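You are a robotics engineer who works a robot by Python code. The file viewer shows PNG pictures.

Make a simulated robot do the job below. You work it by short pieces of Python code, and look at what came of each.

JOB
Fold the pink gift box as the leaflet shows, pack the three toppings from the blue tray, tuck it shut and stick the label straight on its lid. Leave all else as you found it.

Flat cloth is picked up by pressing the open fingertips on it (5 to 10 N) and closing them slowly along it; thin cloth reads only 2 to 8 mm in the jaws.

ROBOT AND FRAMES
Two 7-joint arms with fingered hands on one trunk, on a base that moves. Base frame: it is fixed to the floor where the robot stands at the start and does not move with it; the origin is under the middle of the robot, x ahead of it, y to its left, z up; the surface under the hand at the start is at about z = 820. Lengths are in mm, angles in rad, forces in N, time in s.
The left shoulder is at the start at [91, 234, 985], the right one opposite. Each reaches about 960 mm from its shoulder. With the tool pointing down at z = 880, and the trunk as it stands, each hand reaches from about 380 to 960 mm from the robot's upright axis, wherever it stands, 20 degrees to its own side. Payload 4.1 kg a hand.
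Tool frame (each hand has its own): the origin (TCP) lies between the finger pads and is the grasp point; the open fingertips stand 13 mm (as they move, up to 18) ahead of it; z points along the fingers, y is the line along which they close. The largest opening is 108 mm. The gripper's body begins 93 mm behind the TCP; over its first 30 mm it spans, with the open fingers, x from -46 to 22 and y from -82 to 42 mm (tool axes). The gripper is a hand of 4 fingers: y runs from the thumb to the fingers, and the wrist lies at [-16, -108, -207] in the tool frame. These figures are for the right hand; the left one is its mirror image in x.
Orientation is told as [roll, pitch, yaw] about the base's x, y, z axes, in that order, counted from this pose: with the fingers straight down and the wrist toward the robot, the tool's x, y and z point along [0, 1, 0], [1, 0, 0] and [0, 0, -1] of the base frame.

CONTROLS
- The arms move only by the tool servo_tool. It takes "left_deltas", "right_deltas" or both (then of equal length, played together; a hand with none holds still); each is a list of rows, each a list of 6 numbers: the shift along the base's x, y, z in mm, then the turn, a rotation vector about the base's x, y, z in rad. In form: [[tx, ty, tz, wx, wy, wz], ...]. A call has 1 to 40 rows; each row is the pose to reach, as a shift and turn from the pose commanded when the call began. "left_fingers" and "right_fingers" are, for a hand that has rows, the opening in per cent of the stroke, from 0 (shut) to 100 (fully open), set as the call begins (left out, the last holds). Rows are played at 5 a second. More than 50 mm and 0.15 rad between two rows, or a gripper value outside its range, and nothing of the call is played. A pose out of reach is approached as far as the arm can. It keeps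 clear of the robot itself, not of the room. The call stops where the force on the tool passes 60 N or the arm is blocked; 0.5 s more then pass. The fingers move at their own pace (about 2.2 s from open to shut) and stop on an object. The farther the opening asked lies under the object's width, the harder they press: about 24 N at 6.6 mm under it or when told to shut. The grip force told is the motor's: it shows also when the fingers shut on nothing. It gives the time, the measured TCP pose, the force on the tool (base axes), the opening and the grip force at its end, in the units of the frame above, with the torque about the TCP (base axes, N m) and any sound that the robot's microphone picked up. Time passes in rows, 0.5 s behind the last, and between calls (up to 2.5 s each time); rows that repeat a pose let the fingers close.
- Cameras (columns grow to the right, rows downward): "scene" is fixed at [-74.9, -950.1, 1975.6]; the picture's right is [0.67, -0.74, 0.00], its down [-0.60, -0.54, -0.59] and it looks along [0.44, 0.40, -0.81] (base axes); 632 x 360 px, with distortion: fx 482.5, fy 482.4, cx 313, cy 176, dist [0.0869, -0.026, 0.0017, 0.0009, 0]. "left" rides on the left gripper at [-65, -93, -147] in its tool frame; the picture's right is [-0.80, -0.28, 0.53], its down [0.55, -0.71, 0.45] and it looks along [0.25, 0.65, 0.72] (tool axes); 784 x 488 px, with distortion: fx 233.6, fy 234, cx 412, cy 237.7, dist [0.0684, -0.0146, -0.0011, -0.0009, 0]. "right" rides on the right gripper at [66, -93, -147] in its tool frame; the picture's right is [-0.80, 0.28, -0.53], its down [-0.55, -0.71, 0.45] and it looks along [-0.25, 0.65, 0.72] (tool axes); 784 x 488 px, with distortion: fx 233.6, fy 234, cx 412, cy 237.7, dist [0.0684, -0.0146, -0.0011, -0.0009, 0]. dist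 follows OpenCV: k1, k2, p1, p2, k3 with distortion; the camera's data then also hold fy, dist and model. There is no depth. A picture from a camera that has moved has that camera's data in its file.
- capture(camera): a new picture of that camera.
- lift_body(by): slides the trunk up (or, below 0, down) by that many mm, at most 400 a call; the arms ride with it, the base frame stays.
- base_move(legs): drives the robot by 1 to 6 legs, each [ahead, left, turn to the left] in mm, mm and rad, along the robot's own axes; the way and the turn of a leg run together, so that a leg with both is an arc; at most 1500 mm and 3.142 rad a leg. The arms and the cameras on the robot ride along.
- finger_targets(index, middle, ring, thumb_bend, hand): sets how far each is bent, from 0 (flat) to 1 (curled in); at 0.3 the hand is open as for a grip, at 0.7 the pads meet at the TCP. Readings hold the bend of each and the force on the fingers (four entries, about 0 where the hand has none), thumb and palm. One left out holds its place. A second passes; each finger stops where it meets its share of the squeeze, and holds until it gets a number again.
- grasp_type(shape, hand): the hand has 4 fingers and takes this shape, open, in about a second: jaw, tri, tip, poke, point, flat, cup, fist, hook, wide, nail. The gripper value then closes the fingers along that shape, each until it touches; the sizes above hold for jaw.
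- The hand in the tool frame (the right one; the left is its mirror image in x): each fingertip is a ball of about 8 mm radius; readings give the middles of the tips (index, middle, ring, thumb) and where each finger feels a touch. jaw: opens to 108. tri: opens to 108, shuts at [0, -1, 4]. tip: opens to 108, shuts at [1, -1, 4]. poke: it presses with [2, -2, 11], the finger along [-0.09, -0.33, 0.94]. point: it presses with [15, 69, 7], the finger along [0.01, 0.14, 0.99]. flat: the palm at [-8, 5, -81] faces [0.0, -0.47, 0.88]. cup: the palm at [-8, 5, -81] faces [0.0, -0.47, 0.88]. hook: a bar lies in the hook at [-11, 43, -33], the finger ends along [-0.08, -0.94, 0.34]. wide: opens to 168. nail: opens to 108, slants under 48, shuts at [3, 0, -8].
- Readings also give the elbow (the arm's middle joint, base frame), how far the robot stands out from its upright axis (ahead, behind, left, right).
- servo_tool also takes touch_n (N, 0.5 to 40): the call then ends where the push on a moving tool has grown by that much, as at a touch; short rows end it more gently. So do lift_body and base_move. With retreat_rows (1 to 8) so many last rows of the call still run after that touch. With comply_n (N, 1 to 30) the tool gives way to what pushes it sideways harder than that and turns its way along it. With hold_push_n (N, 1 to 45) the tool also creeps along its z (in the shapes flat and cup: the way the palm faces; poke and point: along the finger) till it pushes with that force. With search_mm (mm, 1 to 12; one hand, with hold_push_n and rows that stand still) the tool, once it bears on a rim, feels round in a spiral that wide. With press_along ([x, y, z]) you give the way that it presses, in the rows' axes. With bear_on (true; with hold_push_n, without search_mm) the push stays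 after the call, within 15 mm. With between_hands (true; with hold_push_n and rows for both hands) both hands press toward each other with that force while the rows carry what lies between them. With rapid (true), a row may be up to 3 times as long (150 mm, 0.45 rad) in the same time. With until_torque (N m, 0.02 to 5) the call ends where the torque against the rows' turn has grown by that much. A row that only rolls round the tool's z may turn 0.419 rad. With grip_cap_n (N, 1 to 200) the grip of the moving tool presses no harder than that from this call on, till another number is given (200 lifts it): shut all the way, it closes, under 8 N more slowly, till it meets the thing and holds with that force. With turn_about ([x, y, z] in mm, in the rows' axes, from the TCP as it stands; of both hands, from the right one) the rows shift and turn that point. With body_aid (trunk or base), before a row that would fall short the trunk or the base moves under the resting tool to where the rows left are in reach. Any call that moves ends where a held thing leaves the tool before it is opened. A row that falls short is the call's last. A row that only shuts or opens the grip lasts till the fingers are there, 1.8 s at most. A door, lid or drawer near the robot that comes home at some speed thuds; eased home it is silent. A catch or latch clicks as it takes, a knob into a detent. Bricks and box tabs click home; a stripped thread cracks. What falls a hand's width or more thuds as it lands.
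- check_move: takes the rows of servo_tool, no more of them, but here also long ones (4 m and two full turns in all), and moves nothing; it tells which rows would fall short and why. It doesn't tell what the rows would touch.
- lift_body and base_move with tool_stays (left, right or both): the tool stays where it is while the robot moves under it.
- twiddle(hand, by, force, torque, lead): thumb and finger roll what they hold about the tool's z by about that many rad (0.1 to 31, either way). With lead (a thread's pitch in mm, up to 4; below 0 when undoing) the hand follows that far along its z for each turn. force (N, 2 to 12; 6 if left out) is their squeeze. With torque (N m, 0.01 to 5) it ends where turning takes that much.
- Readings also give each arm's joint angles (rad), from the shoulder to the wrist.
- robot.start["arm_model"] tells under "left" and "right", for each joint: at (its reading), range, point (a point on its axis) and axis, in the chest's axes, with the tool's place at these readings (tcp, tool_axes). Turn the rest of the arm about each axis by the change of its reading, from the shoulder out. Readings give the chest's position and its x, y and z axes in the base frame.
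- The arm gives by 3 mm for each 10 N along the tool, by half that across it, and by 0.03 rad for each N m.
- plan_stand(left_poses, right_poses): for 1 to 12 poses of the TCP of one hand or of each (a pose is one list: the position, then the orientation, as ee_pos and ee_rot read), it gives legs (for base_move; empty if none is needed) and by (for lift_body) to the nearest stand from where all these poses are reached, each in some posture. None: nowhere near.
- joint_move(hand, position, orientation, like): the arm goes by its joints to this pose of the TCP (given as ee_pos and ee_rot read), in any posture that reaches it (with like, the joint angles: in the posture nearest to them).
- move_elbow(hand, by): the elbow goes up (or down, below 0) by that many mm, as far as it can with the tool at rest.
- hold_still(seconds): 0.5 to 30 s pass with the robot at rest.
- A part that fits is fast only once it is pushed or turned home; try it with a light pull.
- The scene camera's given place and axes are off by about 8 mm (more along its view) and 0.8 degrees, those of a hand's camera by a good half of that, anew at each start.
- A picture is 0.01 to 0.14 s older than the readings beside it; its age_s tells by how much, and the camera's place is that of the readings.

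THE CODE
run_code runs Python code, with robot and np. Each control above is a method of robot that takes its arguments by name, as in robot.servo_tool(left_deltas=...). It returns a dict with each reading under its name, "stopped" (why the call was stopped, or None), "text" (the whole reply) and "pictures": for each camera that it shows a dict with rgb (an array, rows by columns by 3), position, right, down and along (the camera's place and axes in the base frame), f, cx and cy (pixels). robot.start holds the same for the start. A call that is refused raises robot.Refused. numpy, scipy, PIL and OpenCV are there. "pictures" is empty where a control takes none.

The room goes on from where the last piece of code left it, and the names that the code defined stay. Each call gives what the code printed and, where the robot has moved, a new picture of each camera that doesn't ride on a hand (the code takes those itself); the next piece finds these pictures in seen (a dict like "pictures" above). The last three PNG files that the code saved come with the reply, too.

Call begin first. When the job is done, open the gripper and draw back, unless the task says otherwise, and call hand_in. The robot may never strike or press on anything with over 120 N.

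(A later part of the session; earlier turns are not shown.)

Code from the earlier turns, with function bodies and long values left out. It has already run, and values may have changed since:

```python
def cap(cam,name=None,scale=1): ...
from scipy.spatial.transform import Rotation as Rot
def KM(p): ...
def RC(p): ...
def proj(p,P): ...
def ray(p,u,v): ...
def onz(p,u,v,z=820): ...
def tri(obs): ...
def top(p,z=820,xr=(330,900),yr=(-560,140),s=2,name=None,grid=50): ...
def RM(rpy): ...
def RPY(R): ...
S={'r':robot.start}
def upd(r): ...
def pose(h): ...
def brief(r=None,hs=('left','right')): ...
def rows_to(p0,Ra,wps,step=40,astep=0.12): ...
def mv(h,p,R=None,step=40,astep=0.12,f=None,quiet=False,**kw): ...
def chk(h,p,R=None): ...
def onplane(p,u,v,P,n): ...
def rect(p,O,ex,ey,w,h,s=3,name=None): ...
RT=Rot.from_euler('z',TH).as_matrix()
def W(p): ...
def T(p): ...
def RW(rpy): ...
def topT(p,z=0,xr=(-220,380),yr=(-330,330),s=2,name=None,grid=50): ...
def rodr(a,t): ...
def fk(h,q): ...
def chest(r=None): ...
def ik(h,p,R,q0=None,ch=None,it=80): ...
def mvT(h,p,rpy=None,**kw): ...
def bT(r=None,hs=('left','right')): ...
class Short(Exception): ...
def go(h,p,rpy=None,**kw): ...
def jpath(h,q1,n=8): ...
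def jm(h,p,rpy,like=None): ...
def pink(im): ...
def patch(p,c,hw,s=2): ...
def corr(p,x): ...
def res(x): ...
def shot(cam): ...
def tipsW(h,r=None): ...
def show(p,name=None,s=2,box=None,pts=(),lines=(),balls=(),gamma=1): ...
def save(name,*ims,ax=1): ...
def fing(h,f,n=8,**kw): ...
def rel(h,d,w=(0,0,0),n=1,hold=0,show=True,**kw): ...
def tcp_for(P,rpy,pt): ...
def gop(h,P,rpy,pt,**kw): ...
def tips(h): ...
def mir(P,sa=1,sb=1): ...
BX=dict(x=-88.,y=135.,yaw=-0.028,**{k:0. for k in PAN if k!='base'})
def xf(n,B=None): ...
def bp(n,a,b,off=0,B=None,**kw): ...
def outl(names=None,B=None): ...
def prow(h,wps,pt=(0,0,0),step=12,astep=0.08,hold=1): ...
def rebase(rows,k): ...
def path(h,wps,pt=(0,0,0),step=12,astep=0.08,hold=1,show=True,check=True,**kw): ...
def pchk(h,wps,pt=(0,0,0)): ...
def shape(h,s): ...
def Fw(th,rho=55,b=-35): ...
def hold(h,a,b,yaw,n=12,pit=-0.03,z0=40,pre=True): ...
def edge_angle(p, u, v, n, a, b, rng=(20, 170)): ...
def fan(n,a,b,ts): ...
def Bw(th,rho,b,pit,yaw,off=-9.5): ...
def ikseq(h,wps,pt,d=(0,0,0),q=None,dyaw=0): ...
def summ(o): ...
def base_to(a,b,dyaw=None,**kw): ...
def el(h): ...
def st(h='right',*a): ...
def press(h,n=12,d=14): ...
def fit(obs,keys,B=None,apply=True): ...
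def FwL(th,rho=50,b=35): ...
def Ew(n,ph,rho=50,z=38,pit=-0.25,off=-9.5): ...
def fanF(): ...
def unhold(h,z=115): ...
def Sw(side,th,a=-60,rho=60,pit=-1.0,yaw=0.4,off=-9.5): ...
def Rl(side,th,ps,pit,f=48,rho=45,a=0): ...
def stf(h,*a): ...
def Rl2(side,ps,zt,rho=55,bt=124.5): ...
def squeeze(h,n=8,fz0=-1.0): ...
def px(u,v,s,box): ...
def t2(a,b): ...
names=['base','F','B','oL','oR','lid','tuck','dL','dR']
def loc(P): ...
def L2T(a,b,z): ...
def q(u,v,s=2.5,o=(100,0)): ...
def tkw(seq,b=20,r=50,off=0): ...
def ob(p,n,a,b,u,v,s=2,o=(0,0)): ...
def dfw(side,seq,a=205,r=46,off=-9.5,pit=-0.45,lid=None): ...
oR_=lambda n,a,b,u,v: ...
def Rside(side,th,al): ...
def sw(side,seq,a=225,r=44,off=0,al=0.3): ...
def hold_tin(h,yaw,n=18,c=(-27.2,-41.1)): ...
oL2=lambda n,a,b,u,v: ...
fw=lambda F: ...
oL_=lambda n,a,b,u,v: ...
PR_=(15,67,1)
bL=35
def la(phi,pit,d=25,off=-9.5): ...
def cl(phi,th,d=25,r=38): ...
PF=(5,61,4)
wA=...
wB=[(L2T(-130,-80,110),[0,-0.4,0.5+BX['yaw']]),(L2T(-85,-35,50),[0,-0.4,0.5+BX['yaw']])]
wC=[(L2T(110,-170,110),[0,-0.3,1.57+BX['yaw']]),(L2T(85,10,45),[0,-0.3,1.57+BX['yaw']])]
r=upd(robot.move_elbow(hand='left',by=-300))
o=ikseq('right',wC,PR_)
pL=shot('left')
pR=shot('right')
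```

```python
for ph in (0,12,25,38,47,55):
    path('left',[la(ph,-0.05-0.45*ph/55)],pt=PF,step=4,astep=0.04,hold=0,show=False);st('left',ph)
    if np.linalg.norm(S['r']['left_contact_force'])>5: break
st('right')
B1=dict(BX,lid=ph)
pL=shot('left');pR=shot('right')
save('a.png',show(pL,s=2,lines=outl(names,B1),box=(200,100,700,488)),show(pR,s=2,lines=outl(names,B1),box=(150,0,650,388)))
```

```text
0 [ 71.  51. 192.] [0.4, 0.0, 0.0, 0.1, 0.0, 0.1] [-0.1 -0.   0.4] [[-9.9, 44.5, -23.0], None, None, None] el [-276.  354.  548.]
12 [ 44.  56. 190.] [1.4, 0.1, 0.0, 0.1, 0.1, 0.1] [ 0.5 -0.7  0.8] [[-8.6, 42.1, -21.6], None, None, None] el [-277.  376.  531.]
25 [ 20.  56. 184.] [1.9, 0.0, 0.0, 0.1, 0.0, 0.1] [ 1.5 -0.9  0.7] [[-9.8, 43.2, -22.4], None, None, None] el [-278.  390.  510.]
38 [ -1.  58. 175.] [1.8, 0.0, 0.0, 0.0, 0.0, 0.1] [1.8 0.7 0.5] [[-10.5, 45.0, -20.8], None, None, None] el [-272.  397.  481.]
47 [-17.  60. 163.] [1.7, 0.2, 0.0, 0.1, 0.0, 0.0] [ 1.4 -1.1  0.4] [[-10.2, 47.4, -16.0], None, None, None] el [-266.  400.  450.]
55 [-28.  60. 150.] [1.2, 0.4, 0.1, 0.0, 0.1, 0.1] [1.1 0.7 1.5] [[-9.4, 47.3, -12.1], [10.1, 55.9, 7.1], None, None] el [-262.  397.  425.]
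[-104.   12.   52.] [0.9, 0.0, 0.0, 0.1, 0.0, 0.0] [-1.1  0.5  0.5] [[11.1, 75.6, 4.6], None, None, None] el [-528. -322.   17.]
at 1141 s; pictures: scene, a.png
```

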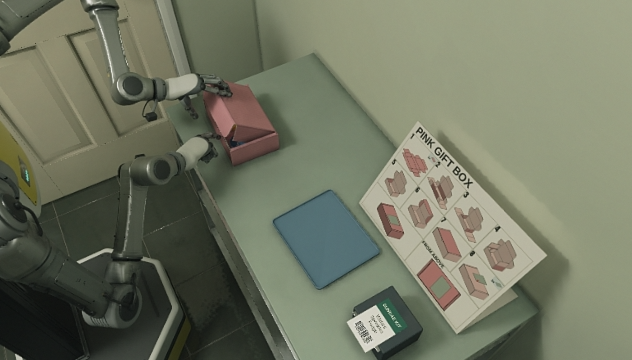

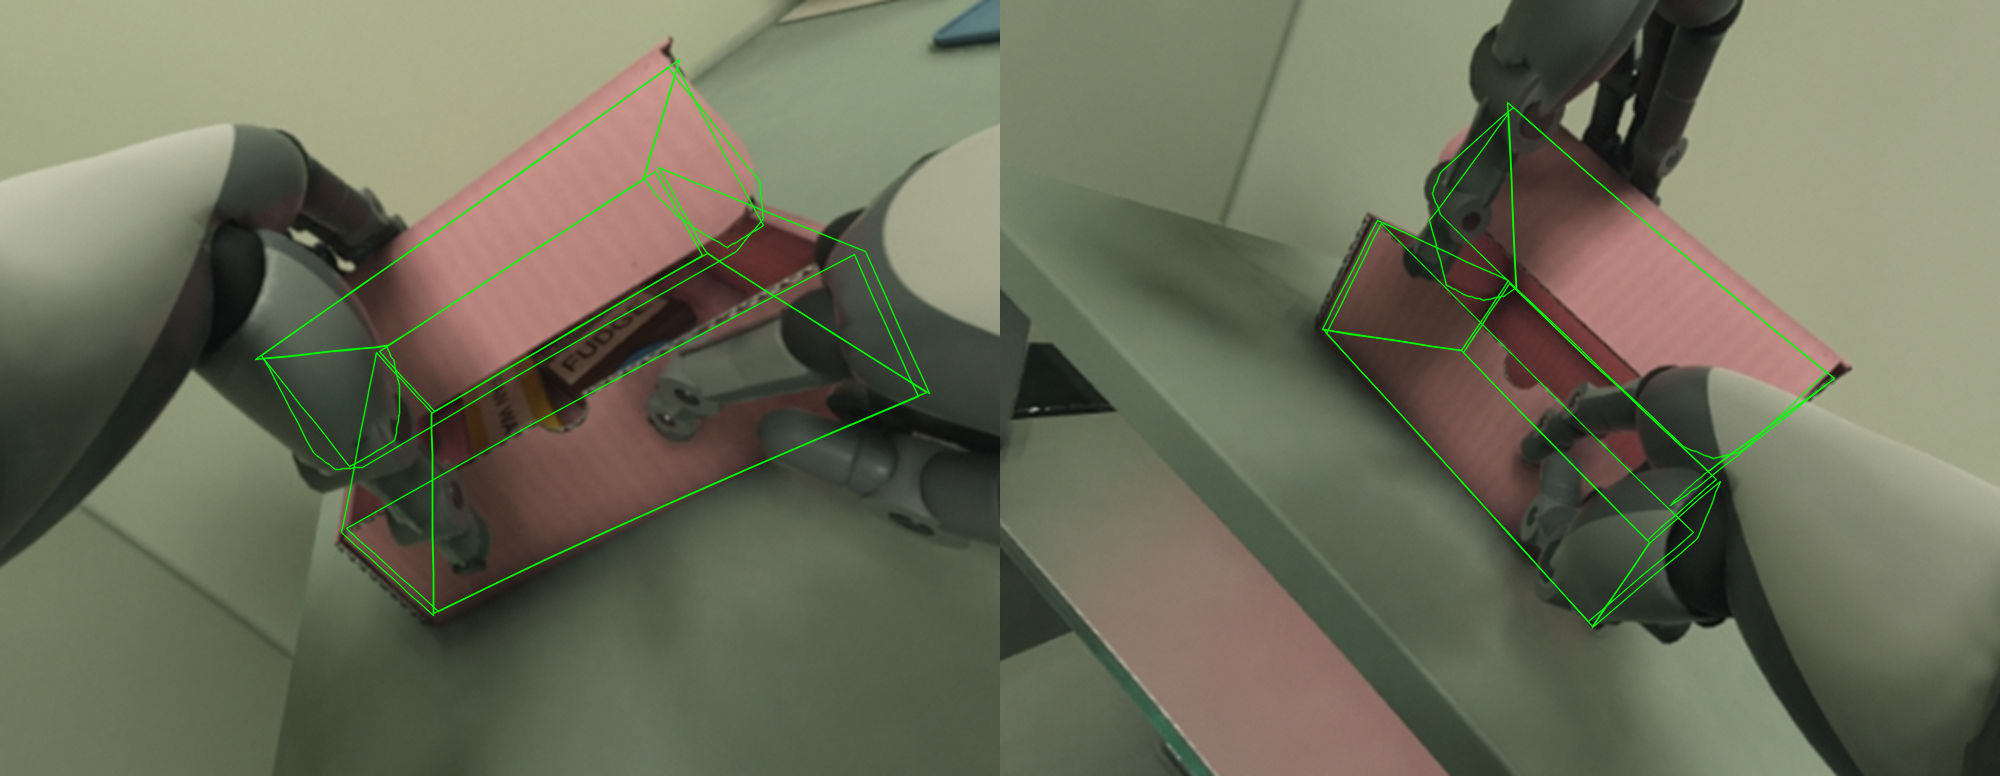

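```python
oL2=lambda n,a,b,u,v: ob(pL,n,a,b,u,v,2,(200,100))
oR2=lambda n,a,b,u,v: ob(pR,n,a,b,u,v,2,(150,0))
fit([oL2('base',-74,115,432,622),oL2('oL',-75,186,338,542),oL2('lid',288.5,-104,668,42),oL2('tuck',349,-94,757,195),oR2('base',-74,115,318,326),oR2('oL',-75,186,370,216),oR2('base',-74,-115,594,627),oR2('lid',288.5,-104,849,367)],['x','y','yaw','lid','tuck'],B=dict(BX,lid=53))
def lf(phi,pit,f,d=25,**kw):
    return path('left',[la(phi,pit,d)],pt=(5,8.5+0.525*f,4),step=3,astep=0.03,hold=1,show=False,f=f,**kw)
for f in (90,80,70,60,52,46):
    lf(55,-0.5+0.0*(100-f),f,grip_cap_n=10);st('left',f)
B1=dict(BX)
pL=shot('left');pR=shot('right')
save('a.png',show(pL,s=2,lines=outl(names,B1),box=(200,100,700,488)),show(pR,s=2,lines=outl(names,B1),box=(150,0,650,388)))
```

```text
{'x': -17.684, 'y': 38.669, 'yaw': -0.084, 'lid': 51.668, 'tuck': 92.878} res [ 0.8  0.4  0.9 -0.4 -0.5  0.2  0.1  0.1 -0.5  1.4  0.4  0.5 -1.3  0.6 -0.7 -0.6]
90 [-33.  61. 144.] [1.9, 0.0, 0.0, 0.0, 0.0, 0.0] [2.2 0.2 1.4] [[-8.4, 49.2, 8.3], None, None, None] el [-261.  394.  432.]
80 [-32.  59. 150.] [0.1, 1.1, 0.1, 0.1, 0.0, 0.0] [-0.4  1.2  1.3] [None, [10.1, 45.5, 6.8], None, None] el [-262.  389.  435.]
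70 [-35.  63. 147.] [1.5, 0.0, 0.0, 0.0, 0.1, 0.0] [2.1 0.4 1.3] [[-9.6, 39.5, 8.5], None, None, None] el [-261.  391.  438.]
60 [-31.  60. 149.] [0.8, 0.3, 0.0, 0.0, 0.0, 0.0] [0.1 0.  1. ] [[-8.7, 34.8, 6.9], None, None, None] el [-266.  392.  440.]
52 [-35.  61. 149.] [1.4, 0.1, 0.1, 0.1, 0.5, 0.1] [1.  0.1 0.8] [[-9.7, 29.5, 7.6], None, None, [3.4, -26.1, 9.0]] el [-266.  392.  440.]
46 [-35.  61. 146.] [0.6, 0.0, 0.4, 0.0, 1.1, 0.1] [-0.6 -0.4  0.9] [[-8.6, 24.3, 7.1], None, None, [2.5, -26.4, 8.7]] el [-261.  392.  441.]
at 1147 s; pictures: scene, a.png
```

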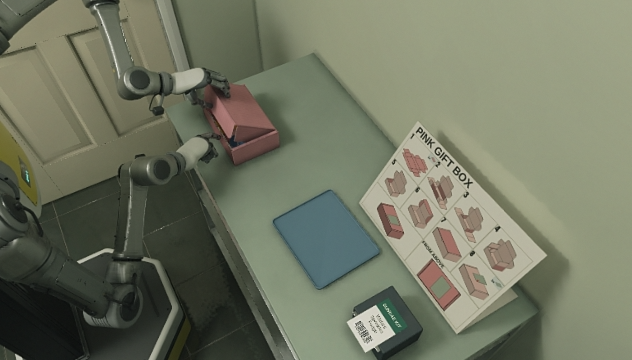

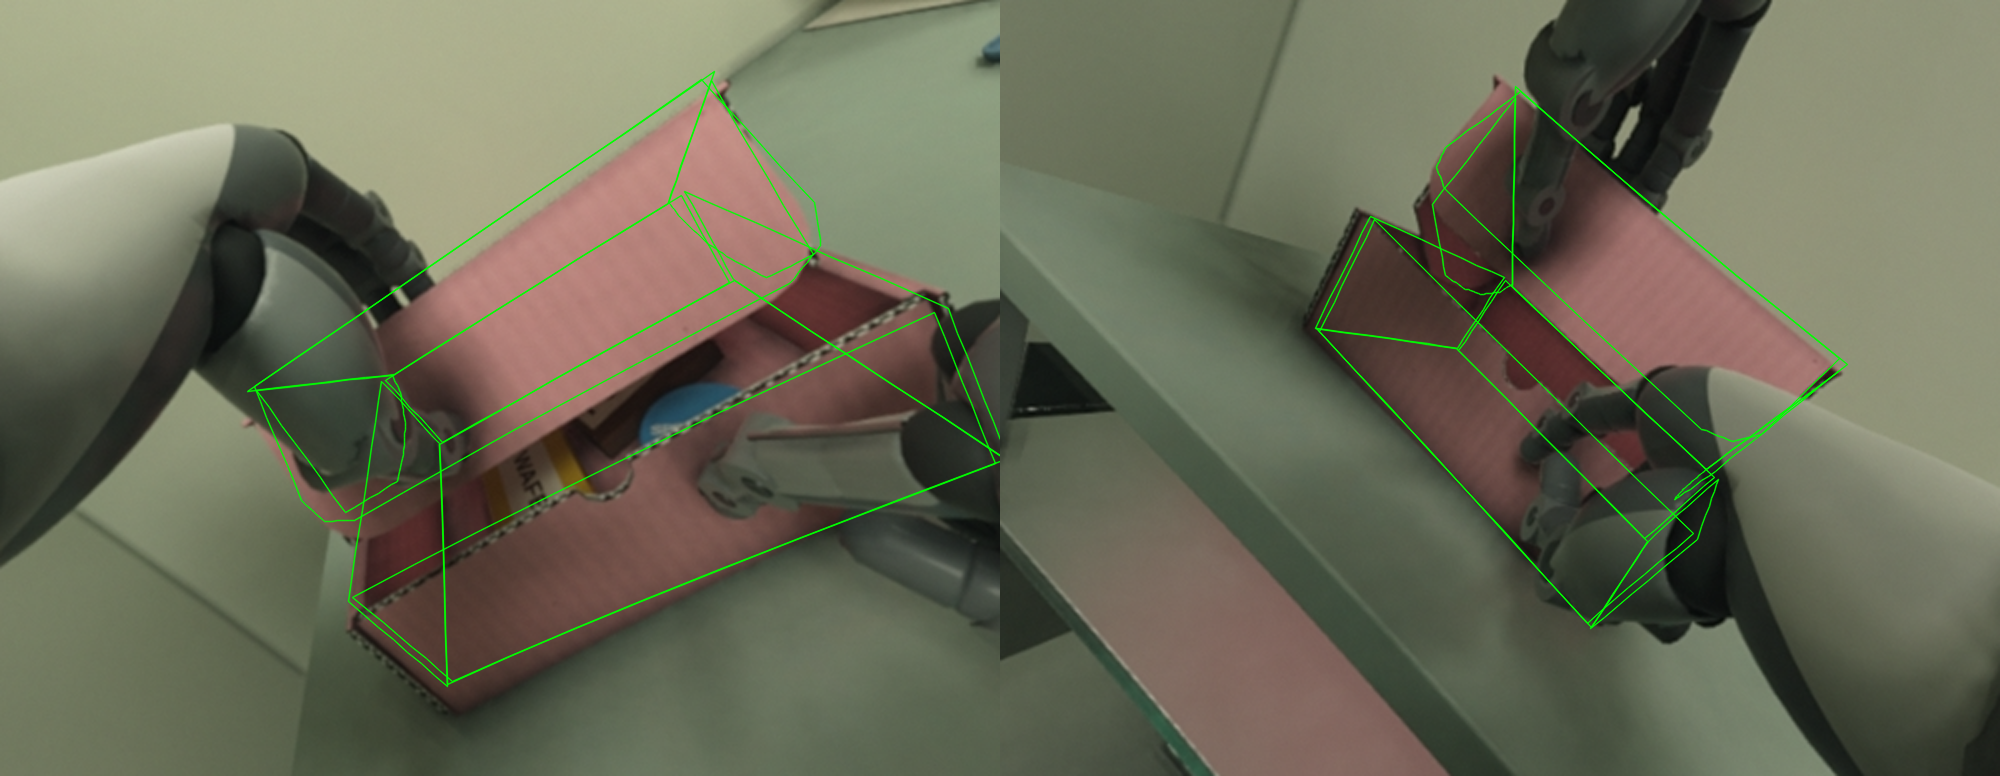

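```python
fit([oL2('base',-74,115,455,714),oL2('oL',-75,186,350,630),oL2('F',-145.5,-112,941,294),oL2('lid',288.5,-104,728,82),oL2('lid',288.5,104,245,423),oL2('tuck',354,-82,792,285),oL2('tuck',354,82,388,527),oR2('base',-74,115,306,324),oR2('oL',-75,186,359,210),oR2('base',-74,-115,596,626),oR2('lid',288.5,-104,841,373),oR2('lid',288.5,104,496,78)],['x','y','yaw','lid','tuck','F'])
print(loc(bp('tuck',354,0)),loc(bp('F',-145.5,0)),loc(tips('left')).round(1))
show(pL,'a.png',s=3,lines=outl(['F','tuck']),box=(280,100,700,488));
```

```text
{'x': -22.122, 'y': 39.671, 'yaw': -0.014, 'lid': 54.074, 'tuck': 105.841, 'F': 89.394} res [ 1.2  0.6  1.   0.1 -0.9  2.3  0.1 -1.2  0.6 -1.5 -2.7  2.2 -1.9  2.  -1.5  3.4 -0.6  1.8  1.6  2.3  0.1  1.8  1.1  1.9]
[-65.1    0.    93.47] [-74.76   0.    71.5 ] [[-13.2  21.6 144.8]
 [-11.7  40.4 145.6]
 [-15.8  57.1 146.8]
 [-66.6  37.9 116.6]]
at 1147 s; pictures: a.png
```

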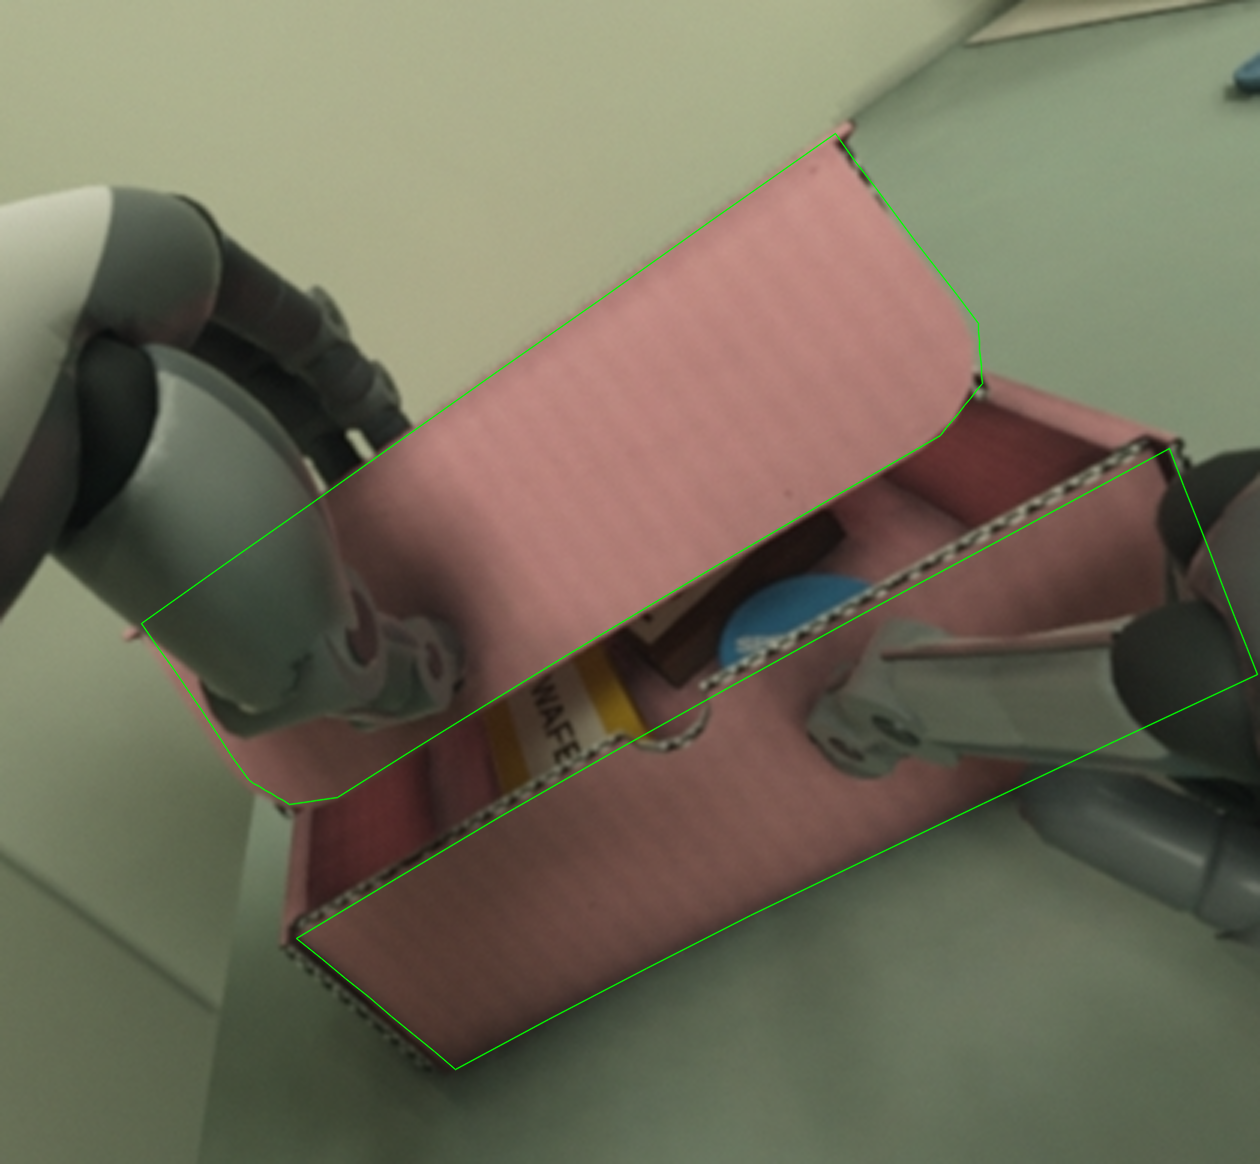

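```python
rel('right',[-20,-12,0],n=4,show=False)
path('right',[([-130,-170,110],[0,-0.1,0.6]),([-90,-190,130],[0,0,0.75])],step=20,astep=0.1,hold=2)
def about_hinge(h,deg,n,**kw):
    H=bp('B',144.5,0);ax=Rot.from_euler('z',BX['yaw']).as_matrix()@np.array([0,-1.,0])
    P,R_=pose(h);P=T(P);R_=RT.T@R_;wps=[]
    for i in range(1,n+1):
        Q=Rot.from_rotvec(ax*np.radians(deg)*i/n).as_matrix();wps.append((H+Q@(P-H),Q@R_))
    return path(h,wps,step=50,astep=0.14,show=False,**kw)
about_hinge('left',7,6,hold=2);st('left');print(loc(tips('left')).round(1))
pL=shot('left');pR=shot('right');B1=dict(BX,lid=61)
save('a.png',show(pL,s=2,lines=outl(['F','tuck'],B1),box=(200,100,700,488)),show(pR,s=2.5,box=(200,0,600,310)[:3]+(310,))[:776] if False else show(pR,s=2,box=(150,0,650,388)))
```

```text
t 1152.4 right [ -88.3 -185.3  128.7] [0.001, 0.0, 0.749] F [-0.2  0.6 -0.5] w 103.4 gf 0.0 ff [0.0, 0.0, 0.0, 0.0, 0.0, 0.0] 
[-43.  60. 136.] [0.5, 0.0, 0.6, 0.0, 0.9, 0.0] [-0.   1.   1.6] [[-8.6, 23.7, 7.5], None, [26.6, 20.8, 3.6], [3.2, -27.1, 9.2]] el [-258.  389.  411.]
[[-21.4  19.8 134.3]
 [-20.7  38.7 134.5]
 [-24.4  56.3 135. ]
 [-71.7  36.6  99. ]]
at 1154 s; pictures: scene, a.png
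```

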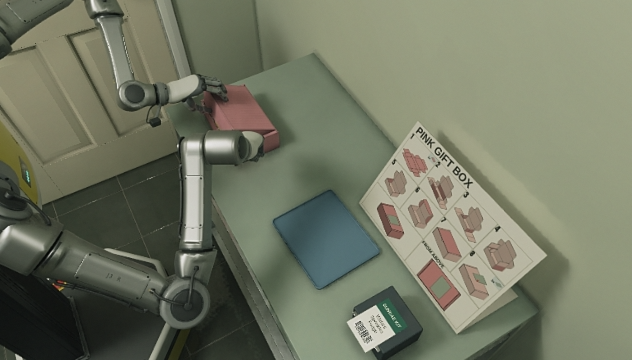

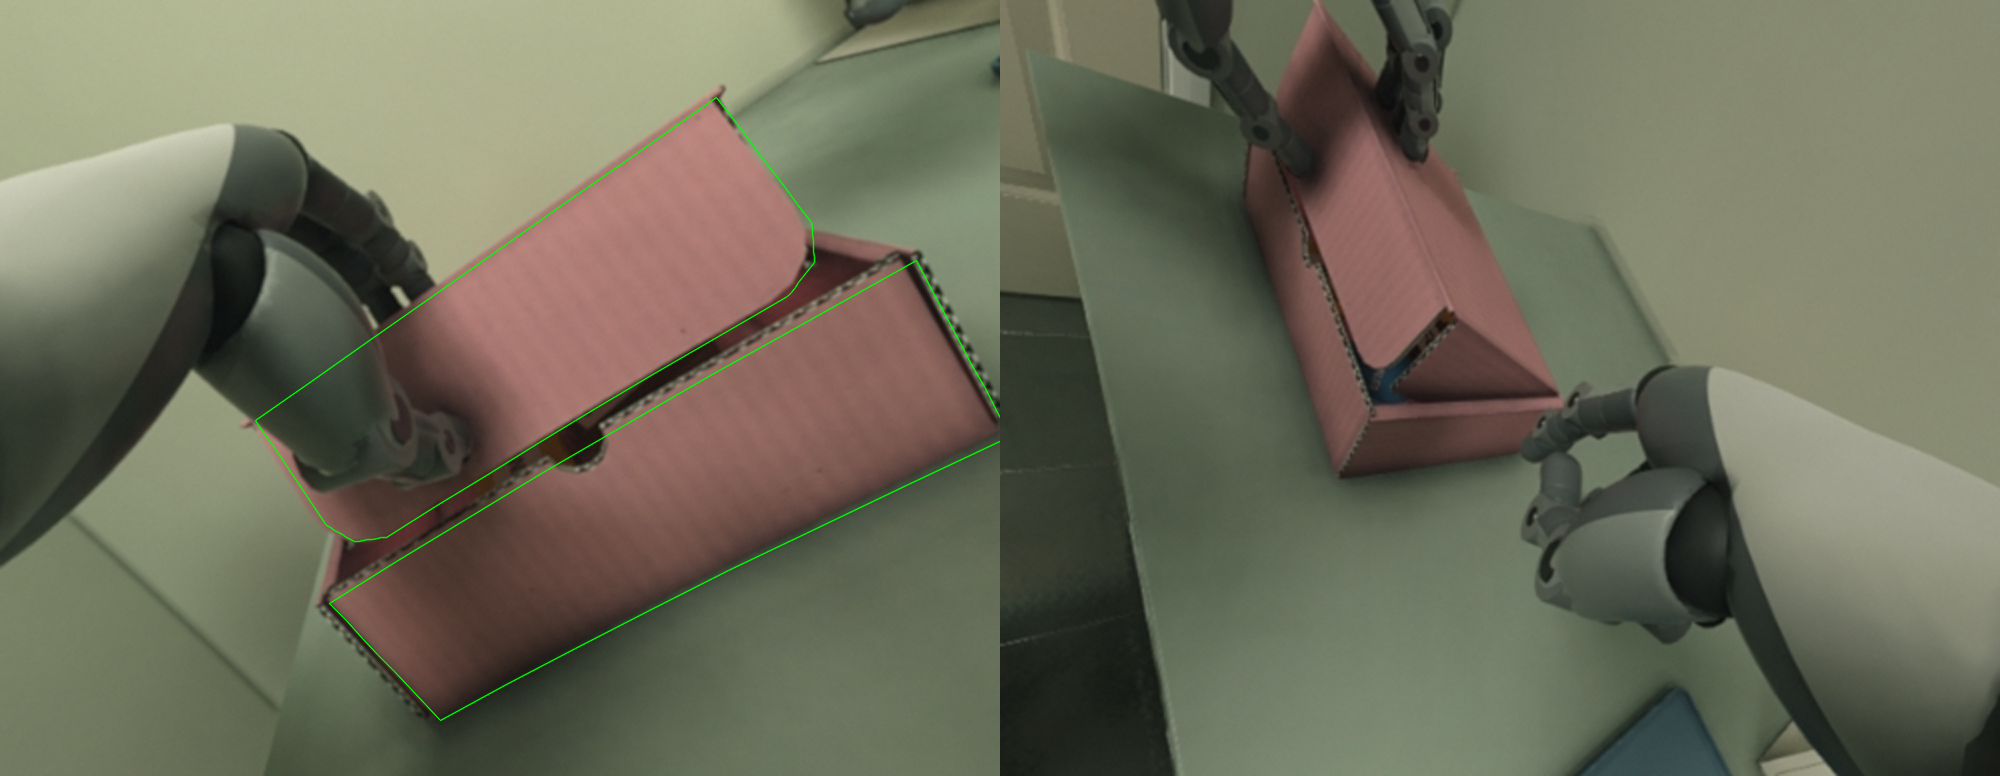

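```python
about_hinge('left',6,6,hold=2);st('left');print(loc(tips('left')).round(1))
pL=shot('left');pR=shot('right');B1=dict(BX,lid=67)
save('a.png',show(pL,s=2,box=(200,100,700,488)),show(pR,s=3,box=(217,0,550,259))[:776])
```

```text
[-49.  62. 129.] [2.8, 1.6, 2.3, 0.0, 2.2, 0.0] [ 0.  -0.1  7.9] [[-9.4, 28.2, 6.3], [9.2, 27.2, 7.1], [27.0, 23.8, 2.8], [2.6, -27.2, 8.0]] el [-254.  381.  385.]
[[-26.9  21.9 127.1]
 [-26.1  40.3 126.5]
 [-29.   57.8 127.5]
 [-73.7  38.1  85.7]]
at 1156 s; pictures: scene, a.png
```

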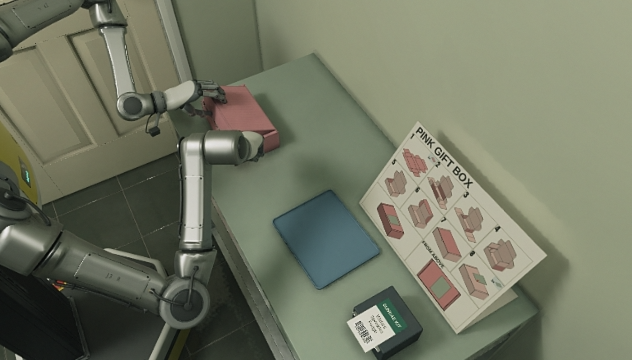

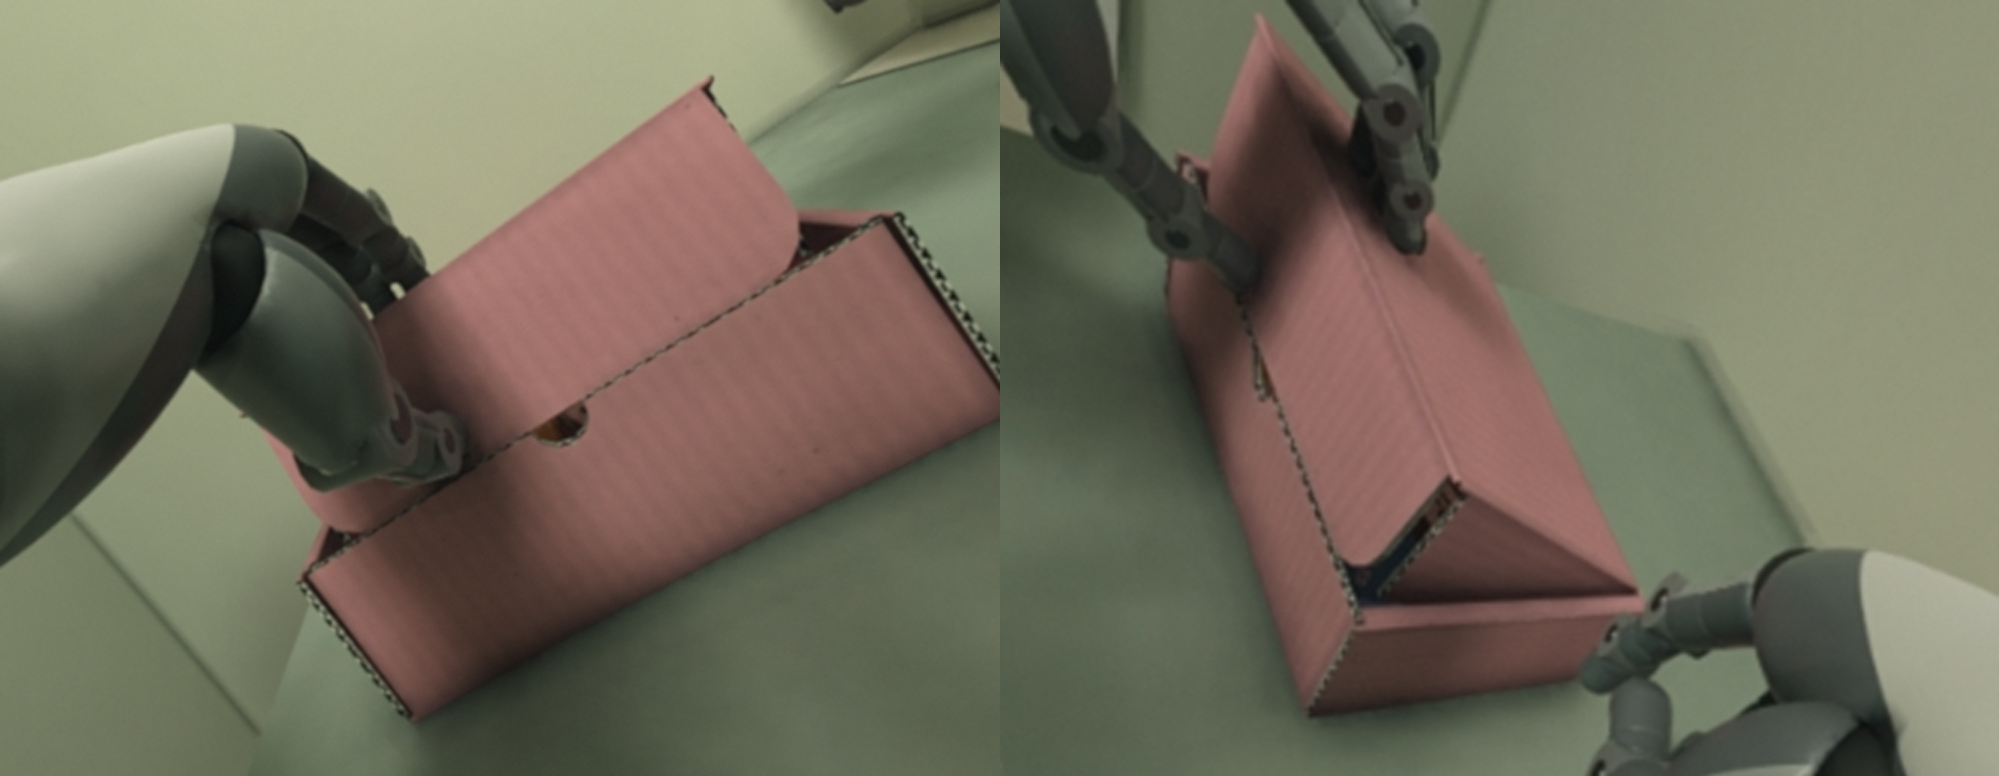

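```python
show(pL,'b.png',s=6,box=(340,220,660,400))
about_hinge('left',-4,4,hold=2);st('left');print(loc(tips('left')).round(1))
pL=shot('left');pR=shot('right')
save('a.png',show(pL,s=2,box=(250,100,750,488)),show(pR,s=3,box=(217,0,550,259))[:776])
```

```text
[-46.  61. 133.] [0.8, 0.1, 0.3, 0.1, 0.5, 0.0] [1.  0.5 0.2] [[-9.3, 24.7, 7.5], None, [26.7, 22.3, 3.3], [2.9, -27.3, 9.4]] el [-255.  386.  397.]
[[-24.   21.  131.6]
 [-23.1  40.  131.5]
 [-25.3  57.9 132.9]
 [-72.8  37.   93.7]]
at 1157 s; pictures: scene, b.png, a.png
```

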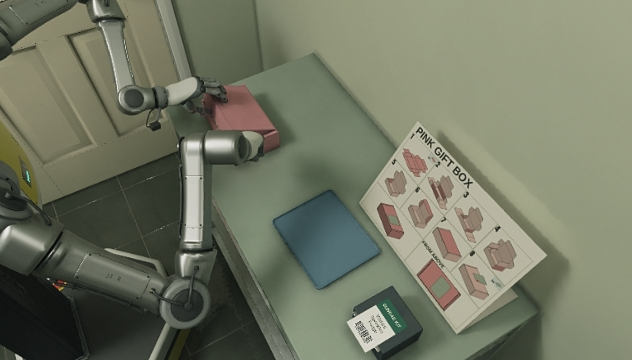

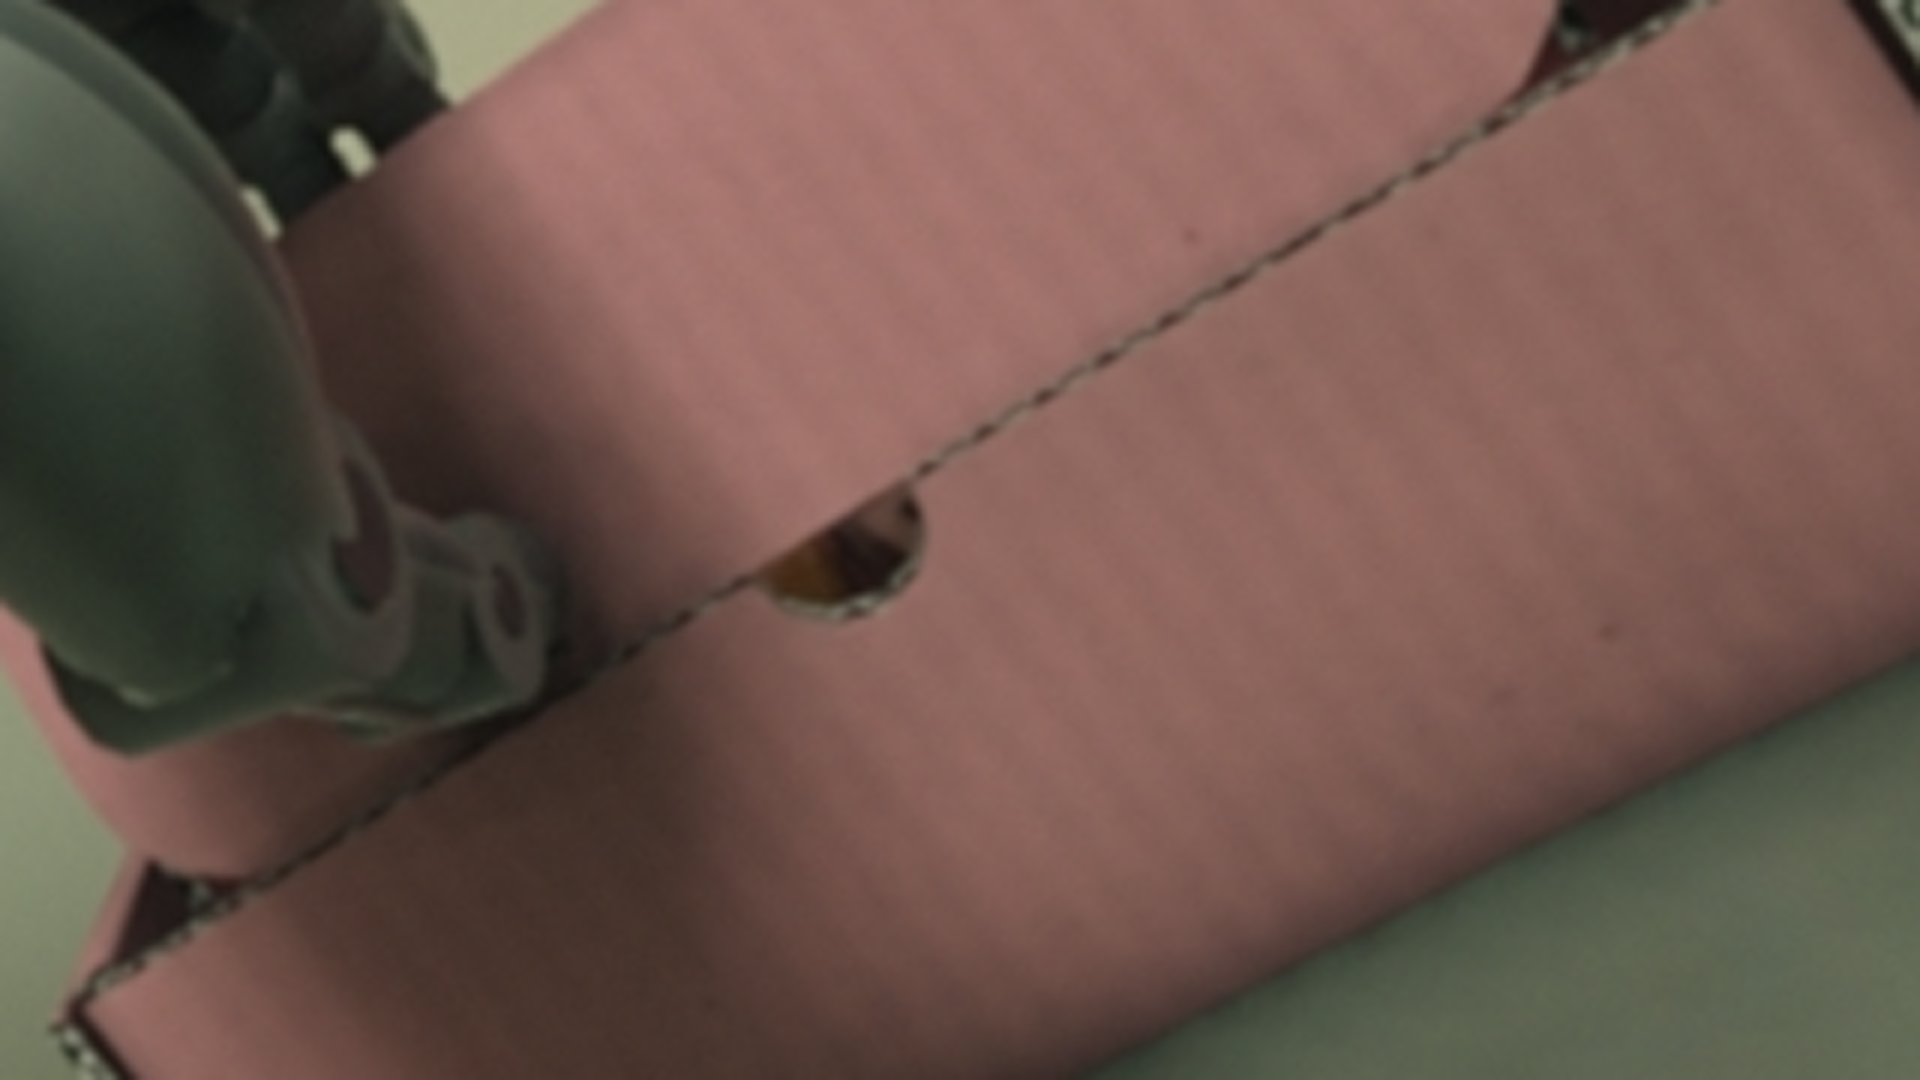

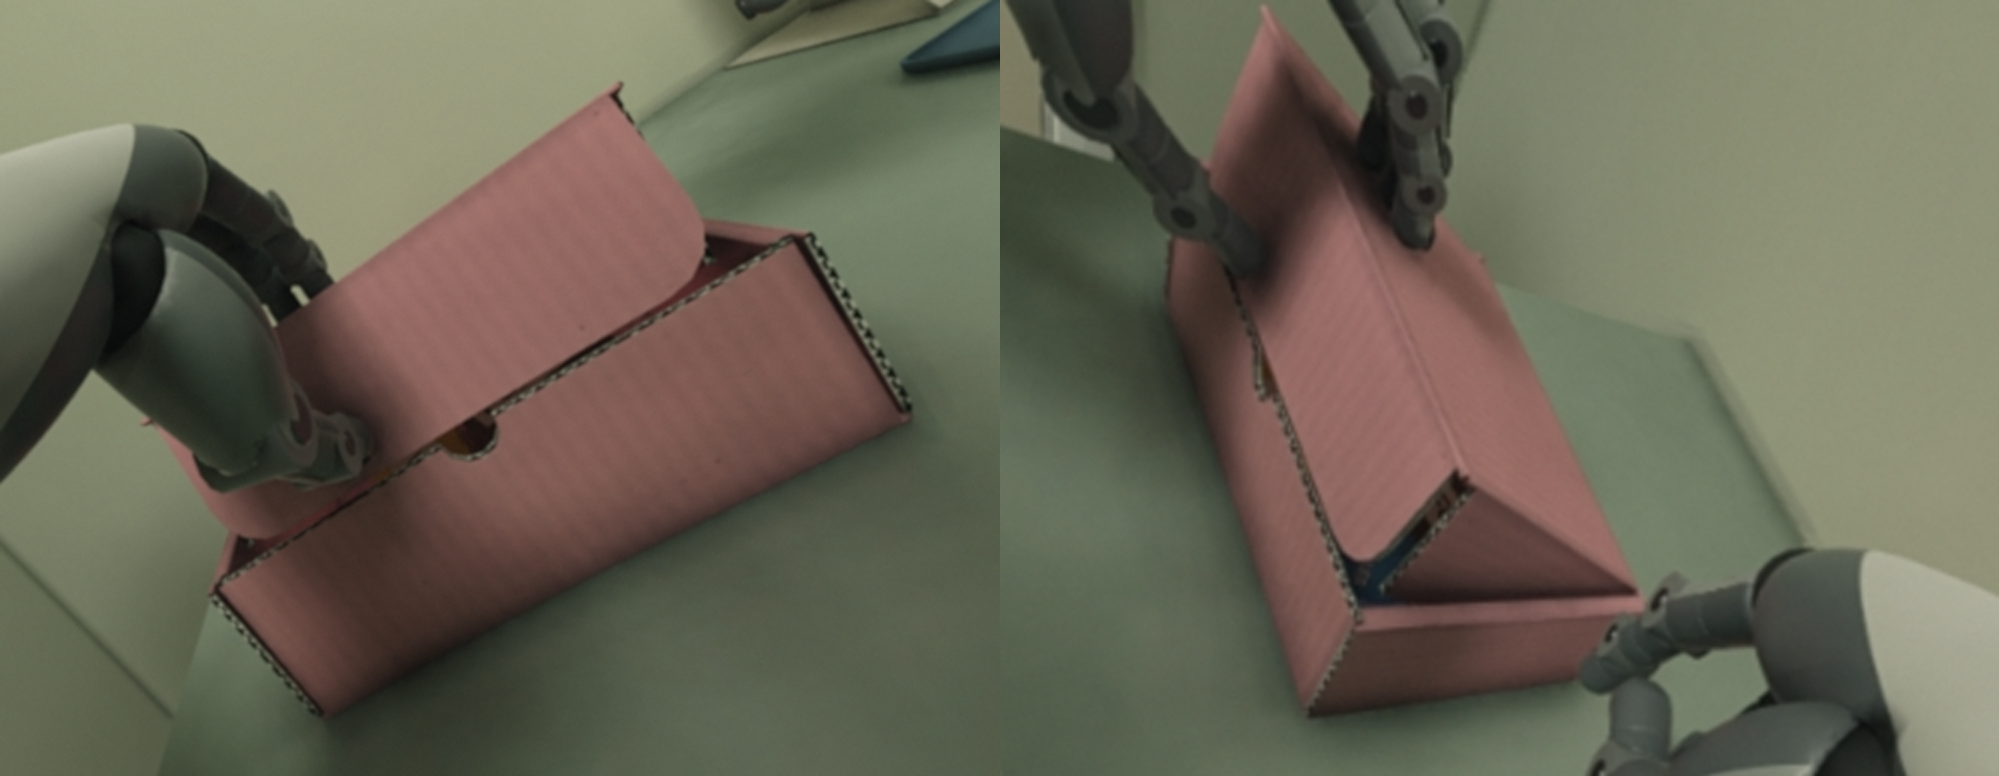

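```python
P,R_=pose('left');y_=RT.T@R_[:,1]
rel('left',y_*3.5,n=2,hold=3,f=39);st('left');print(loc(tips('left')).round(1))
pL=shot('left');pR=shot('right')
save('a.png',show(pL,s=2,box=(250,100,750,488)),show(pR,s=3,box=(217,0,550,259))[:776])
```

```text
t 1159.3 left [-68.4  71.6 118.7] [0.02, -0.666, -0.099] F [-0.1  0.2  2.1] w 39.7 gf 0.4 ff [0.6, 0.0, 0.1, 0.1, 1.0, 0.0] 
[-45.  60. 132.] [0.6, 0.0, 0.1, 0.1, 1.0, 0.0] [-0.1  0.2  2.1] [[-8.9, 21.8, 7.4], None, None, [2.8, -23.2, 7.6]] el [-256.  386.  399.]
[[-22.9  20.4 130.7]
 [-21.9  38.9 131.8]
 [-24.1  56.6 132.9]
 [-66.   35.8  97.5]]
at 1159 s; pictures: scene, a.png
```

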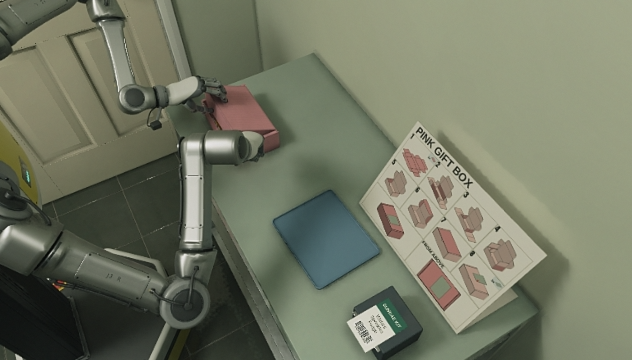

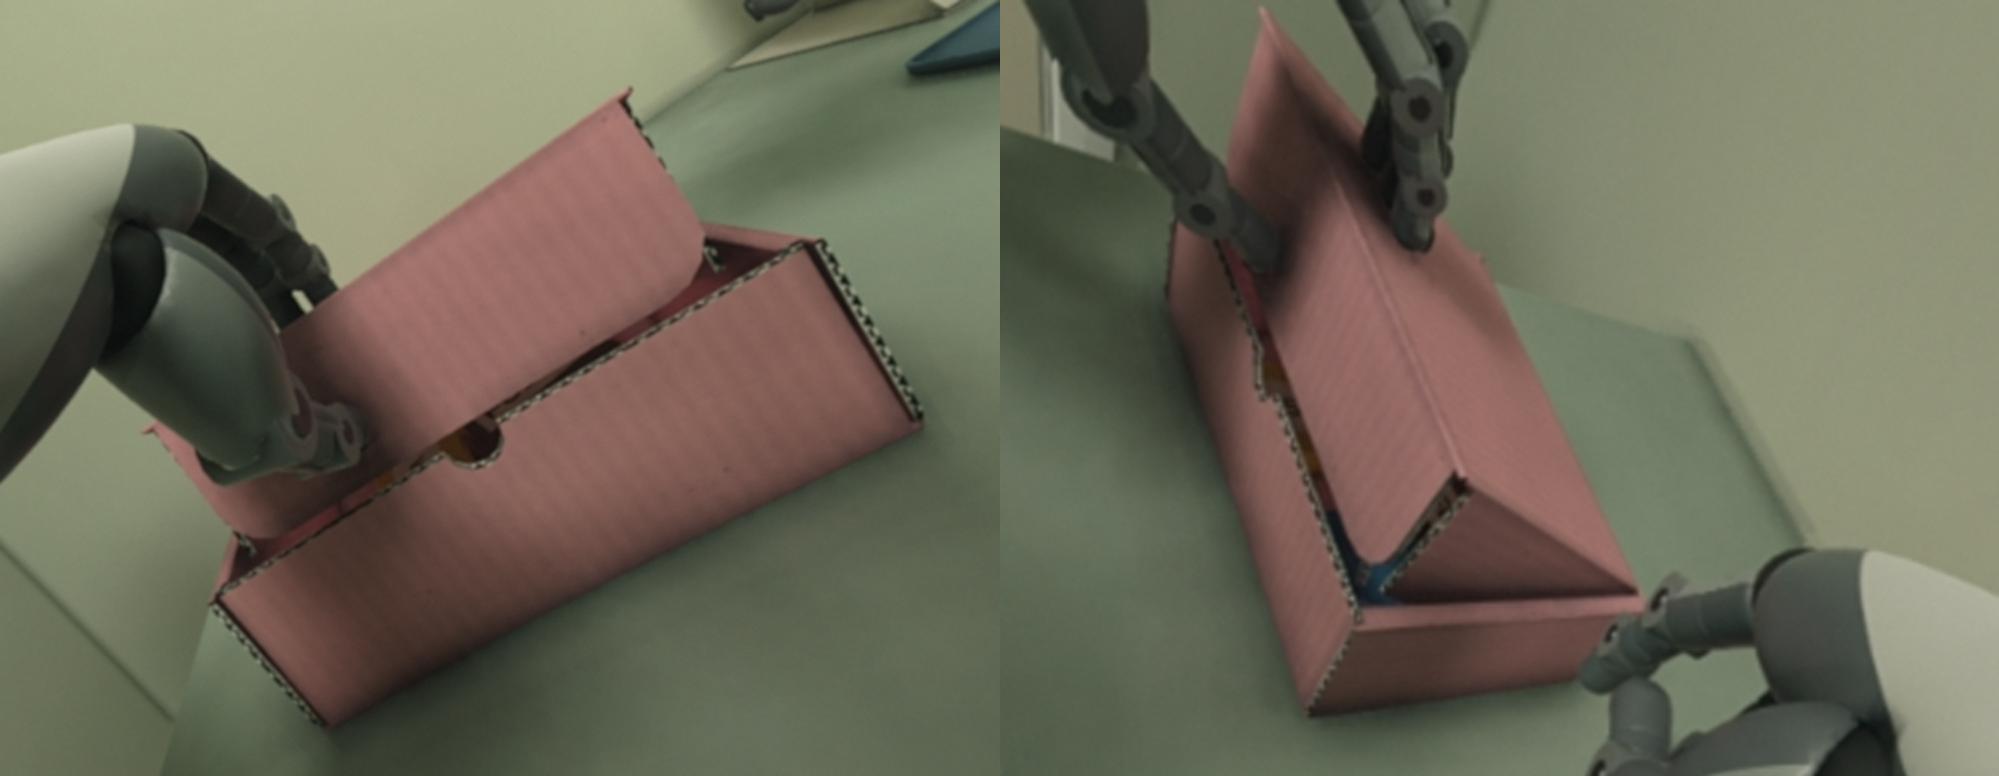

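```python
about_hinge('left',6,6,hold=2);st('left');print(loc(tips('left')).round(1))
pL=shot('left');pR=shot('right')
save('a.png',show(pL,s=2,box=(250,100,750,488)),show(pR,s=3,box=(217,0,550,259))[:776])
```

```text
[-51.  61. 121.] [0.4, 0.0, 0.2, 0.1, 1.4, 0.0] [-0.3 -0.6  1.4] [[-8.4, 23.0, 6.9], None, None, [3.4, -23.8, 8.3]] el [-255.  383.  370.]
[[-28.8  21.  119.2]
 [-27.9  39.4 120.3]
 [-30.7  57.1 119.8]
 [-70.2  35.3  80.7]]
at 1161 s; pictures: scene, a.png
```

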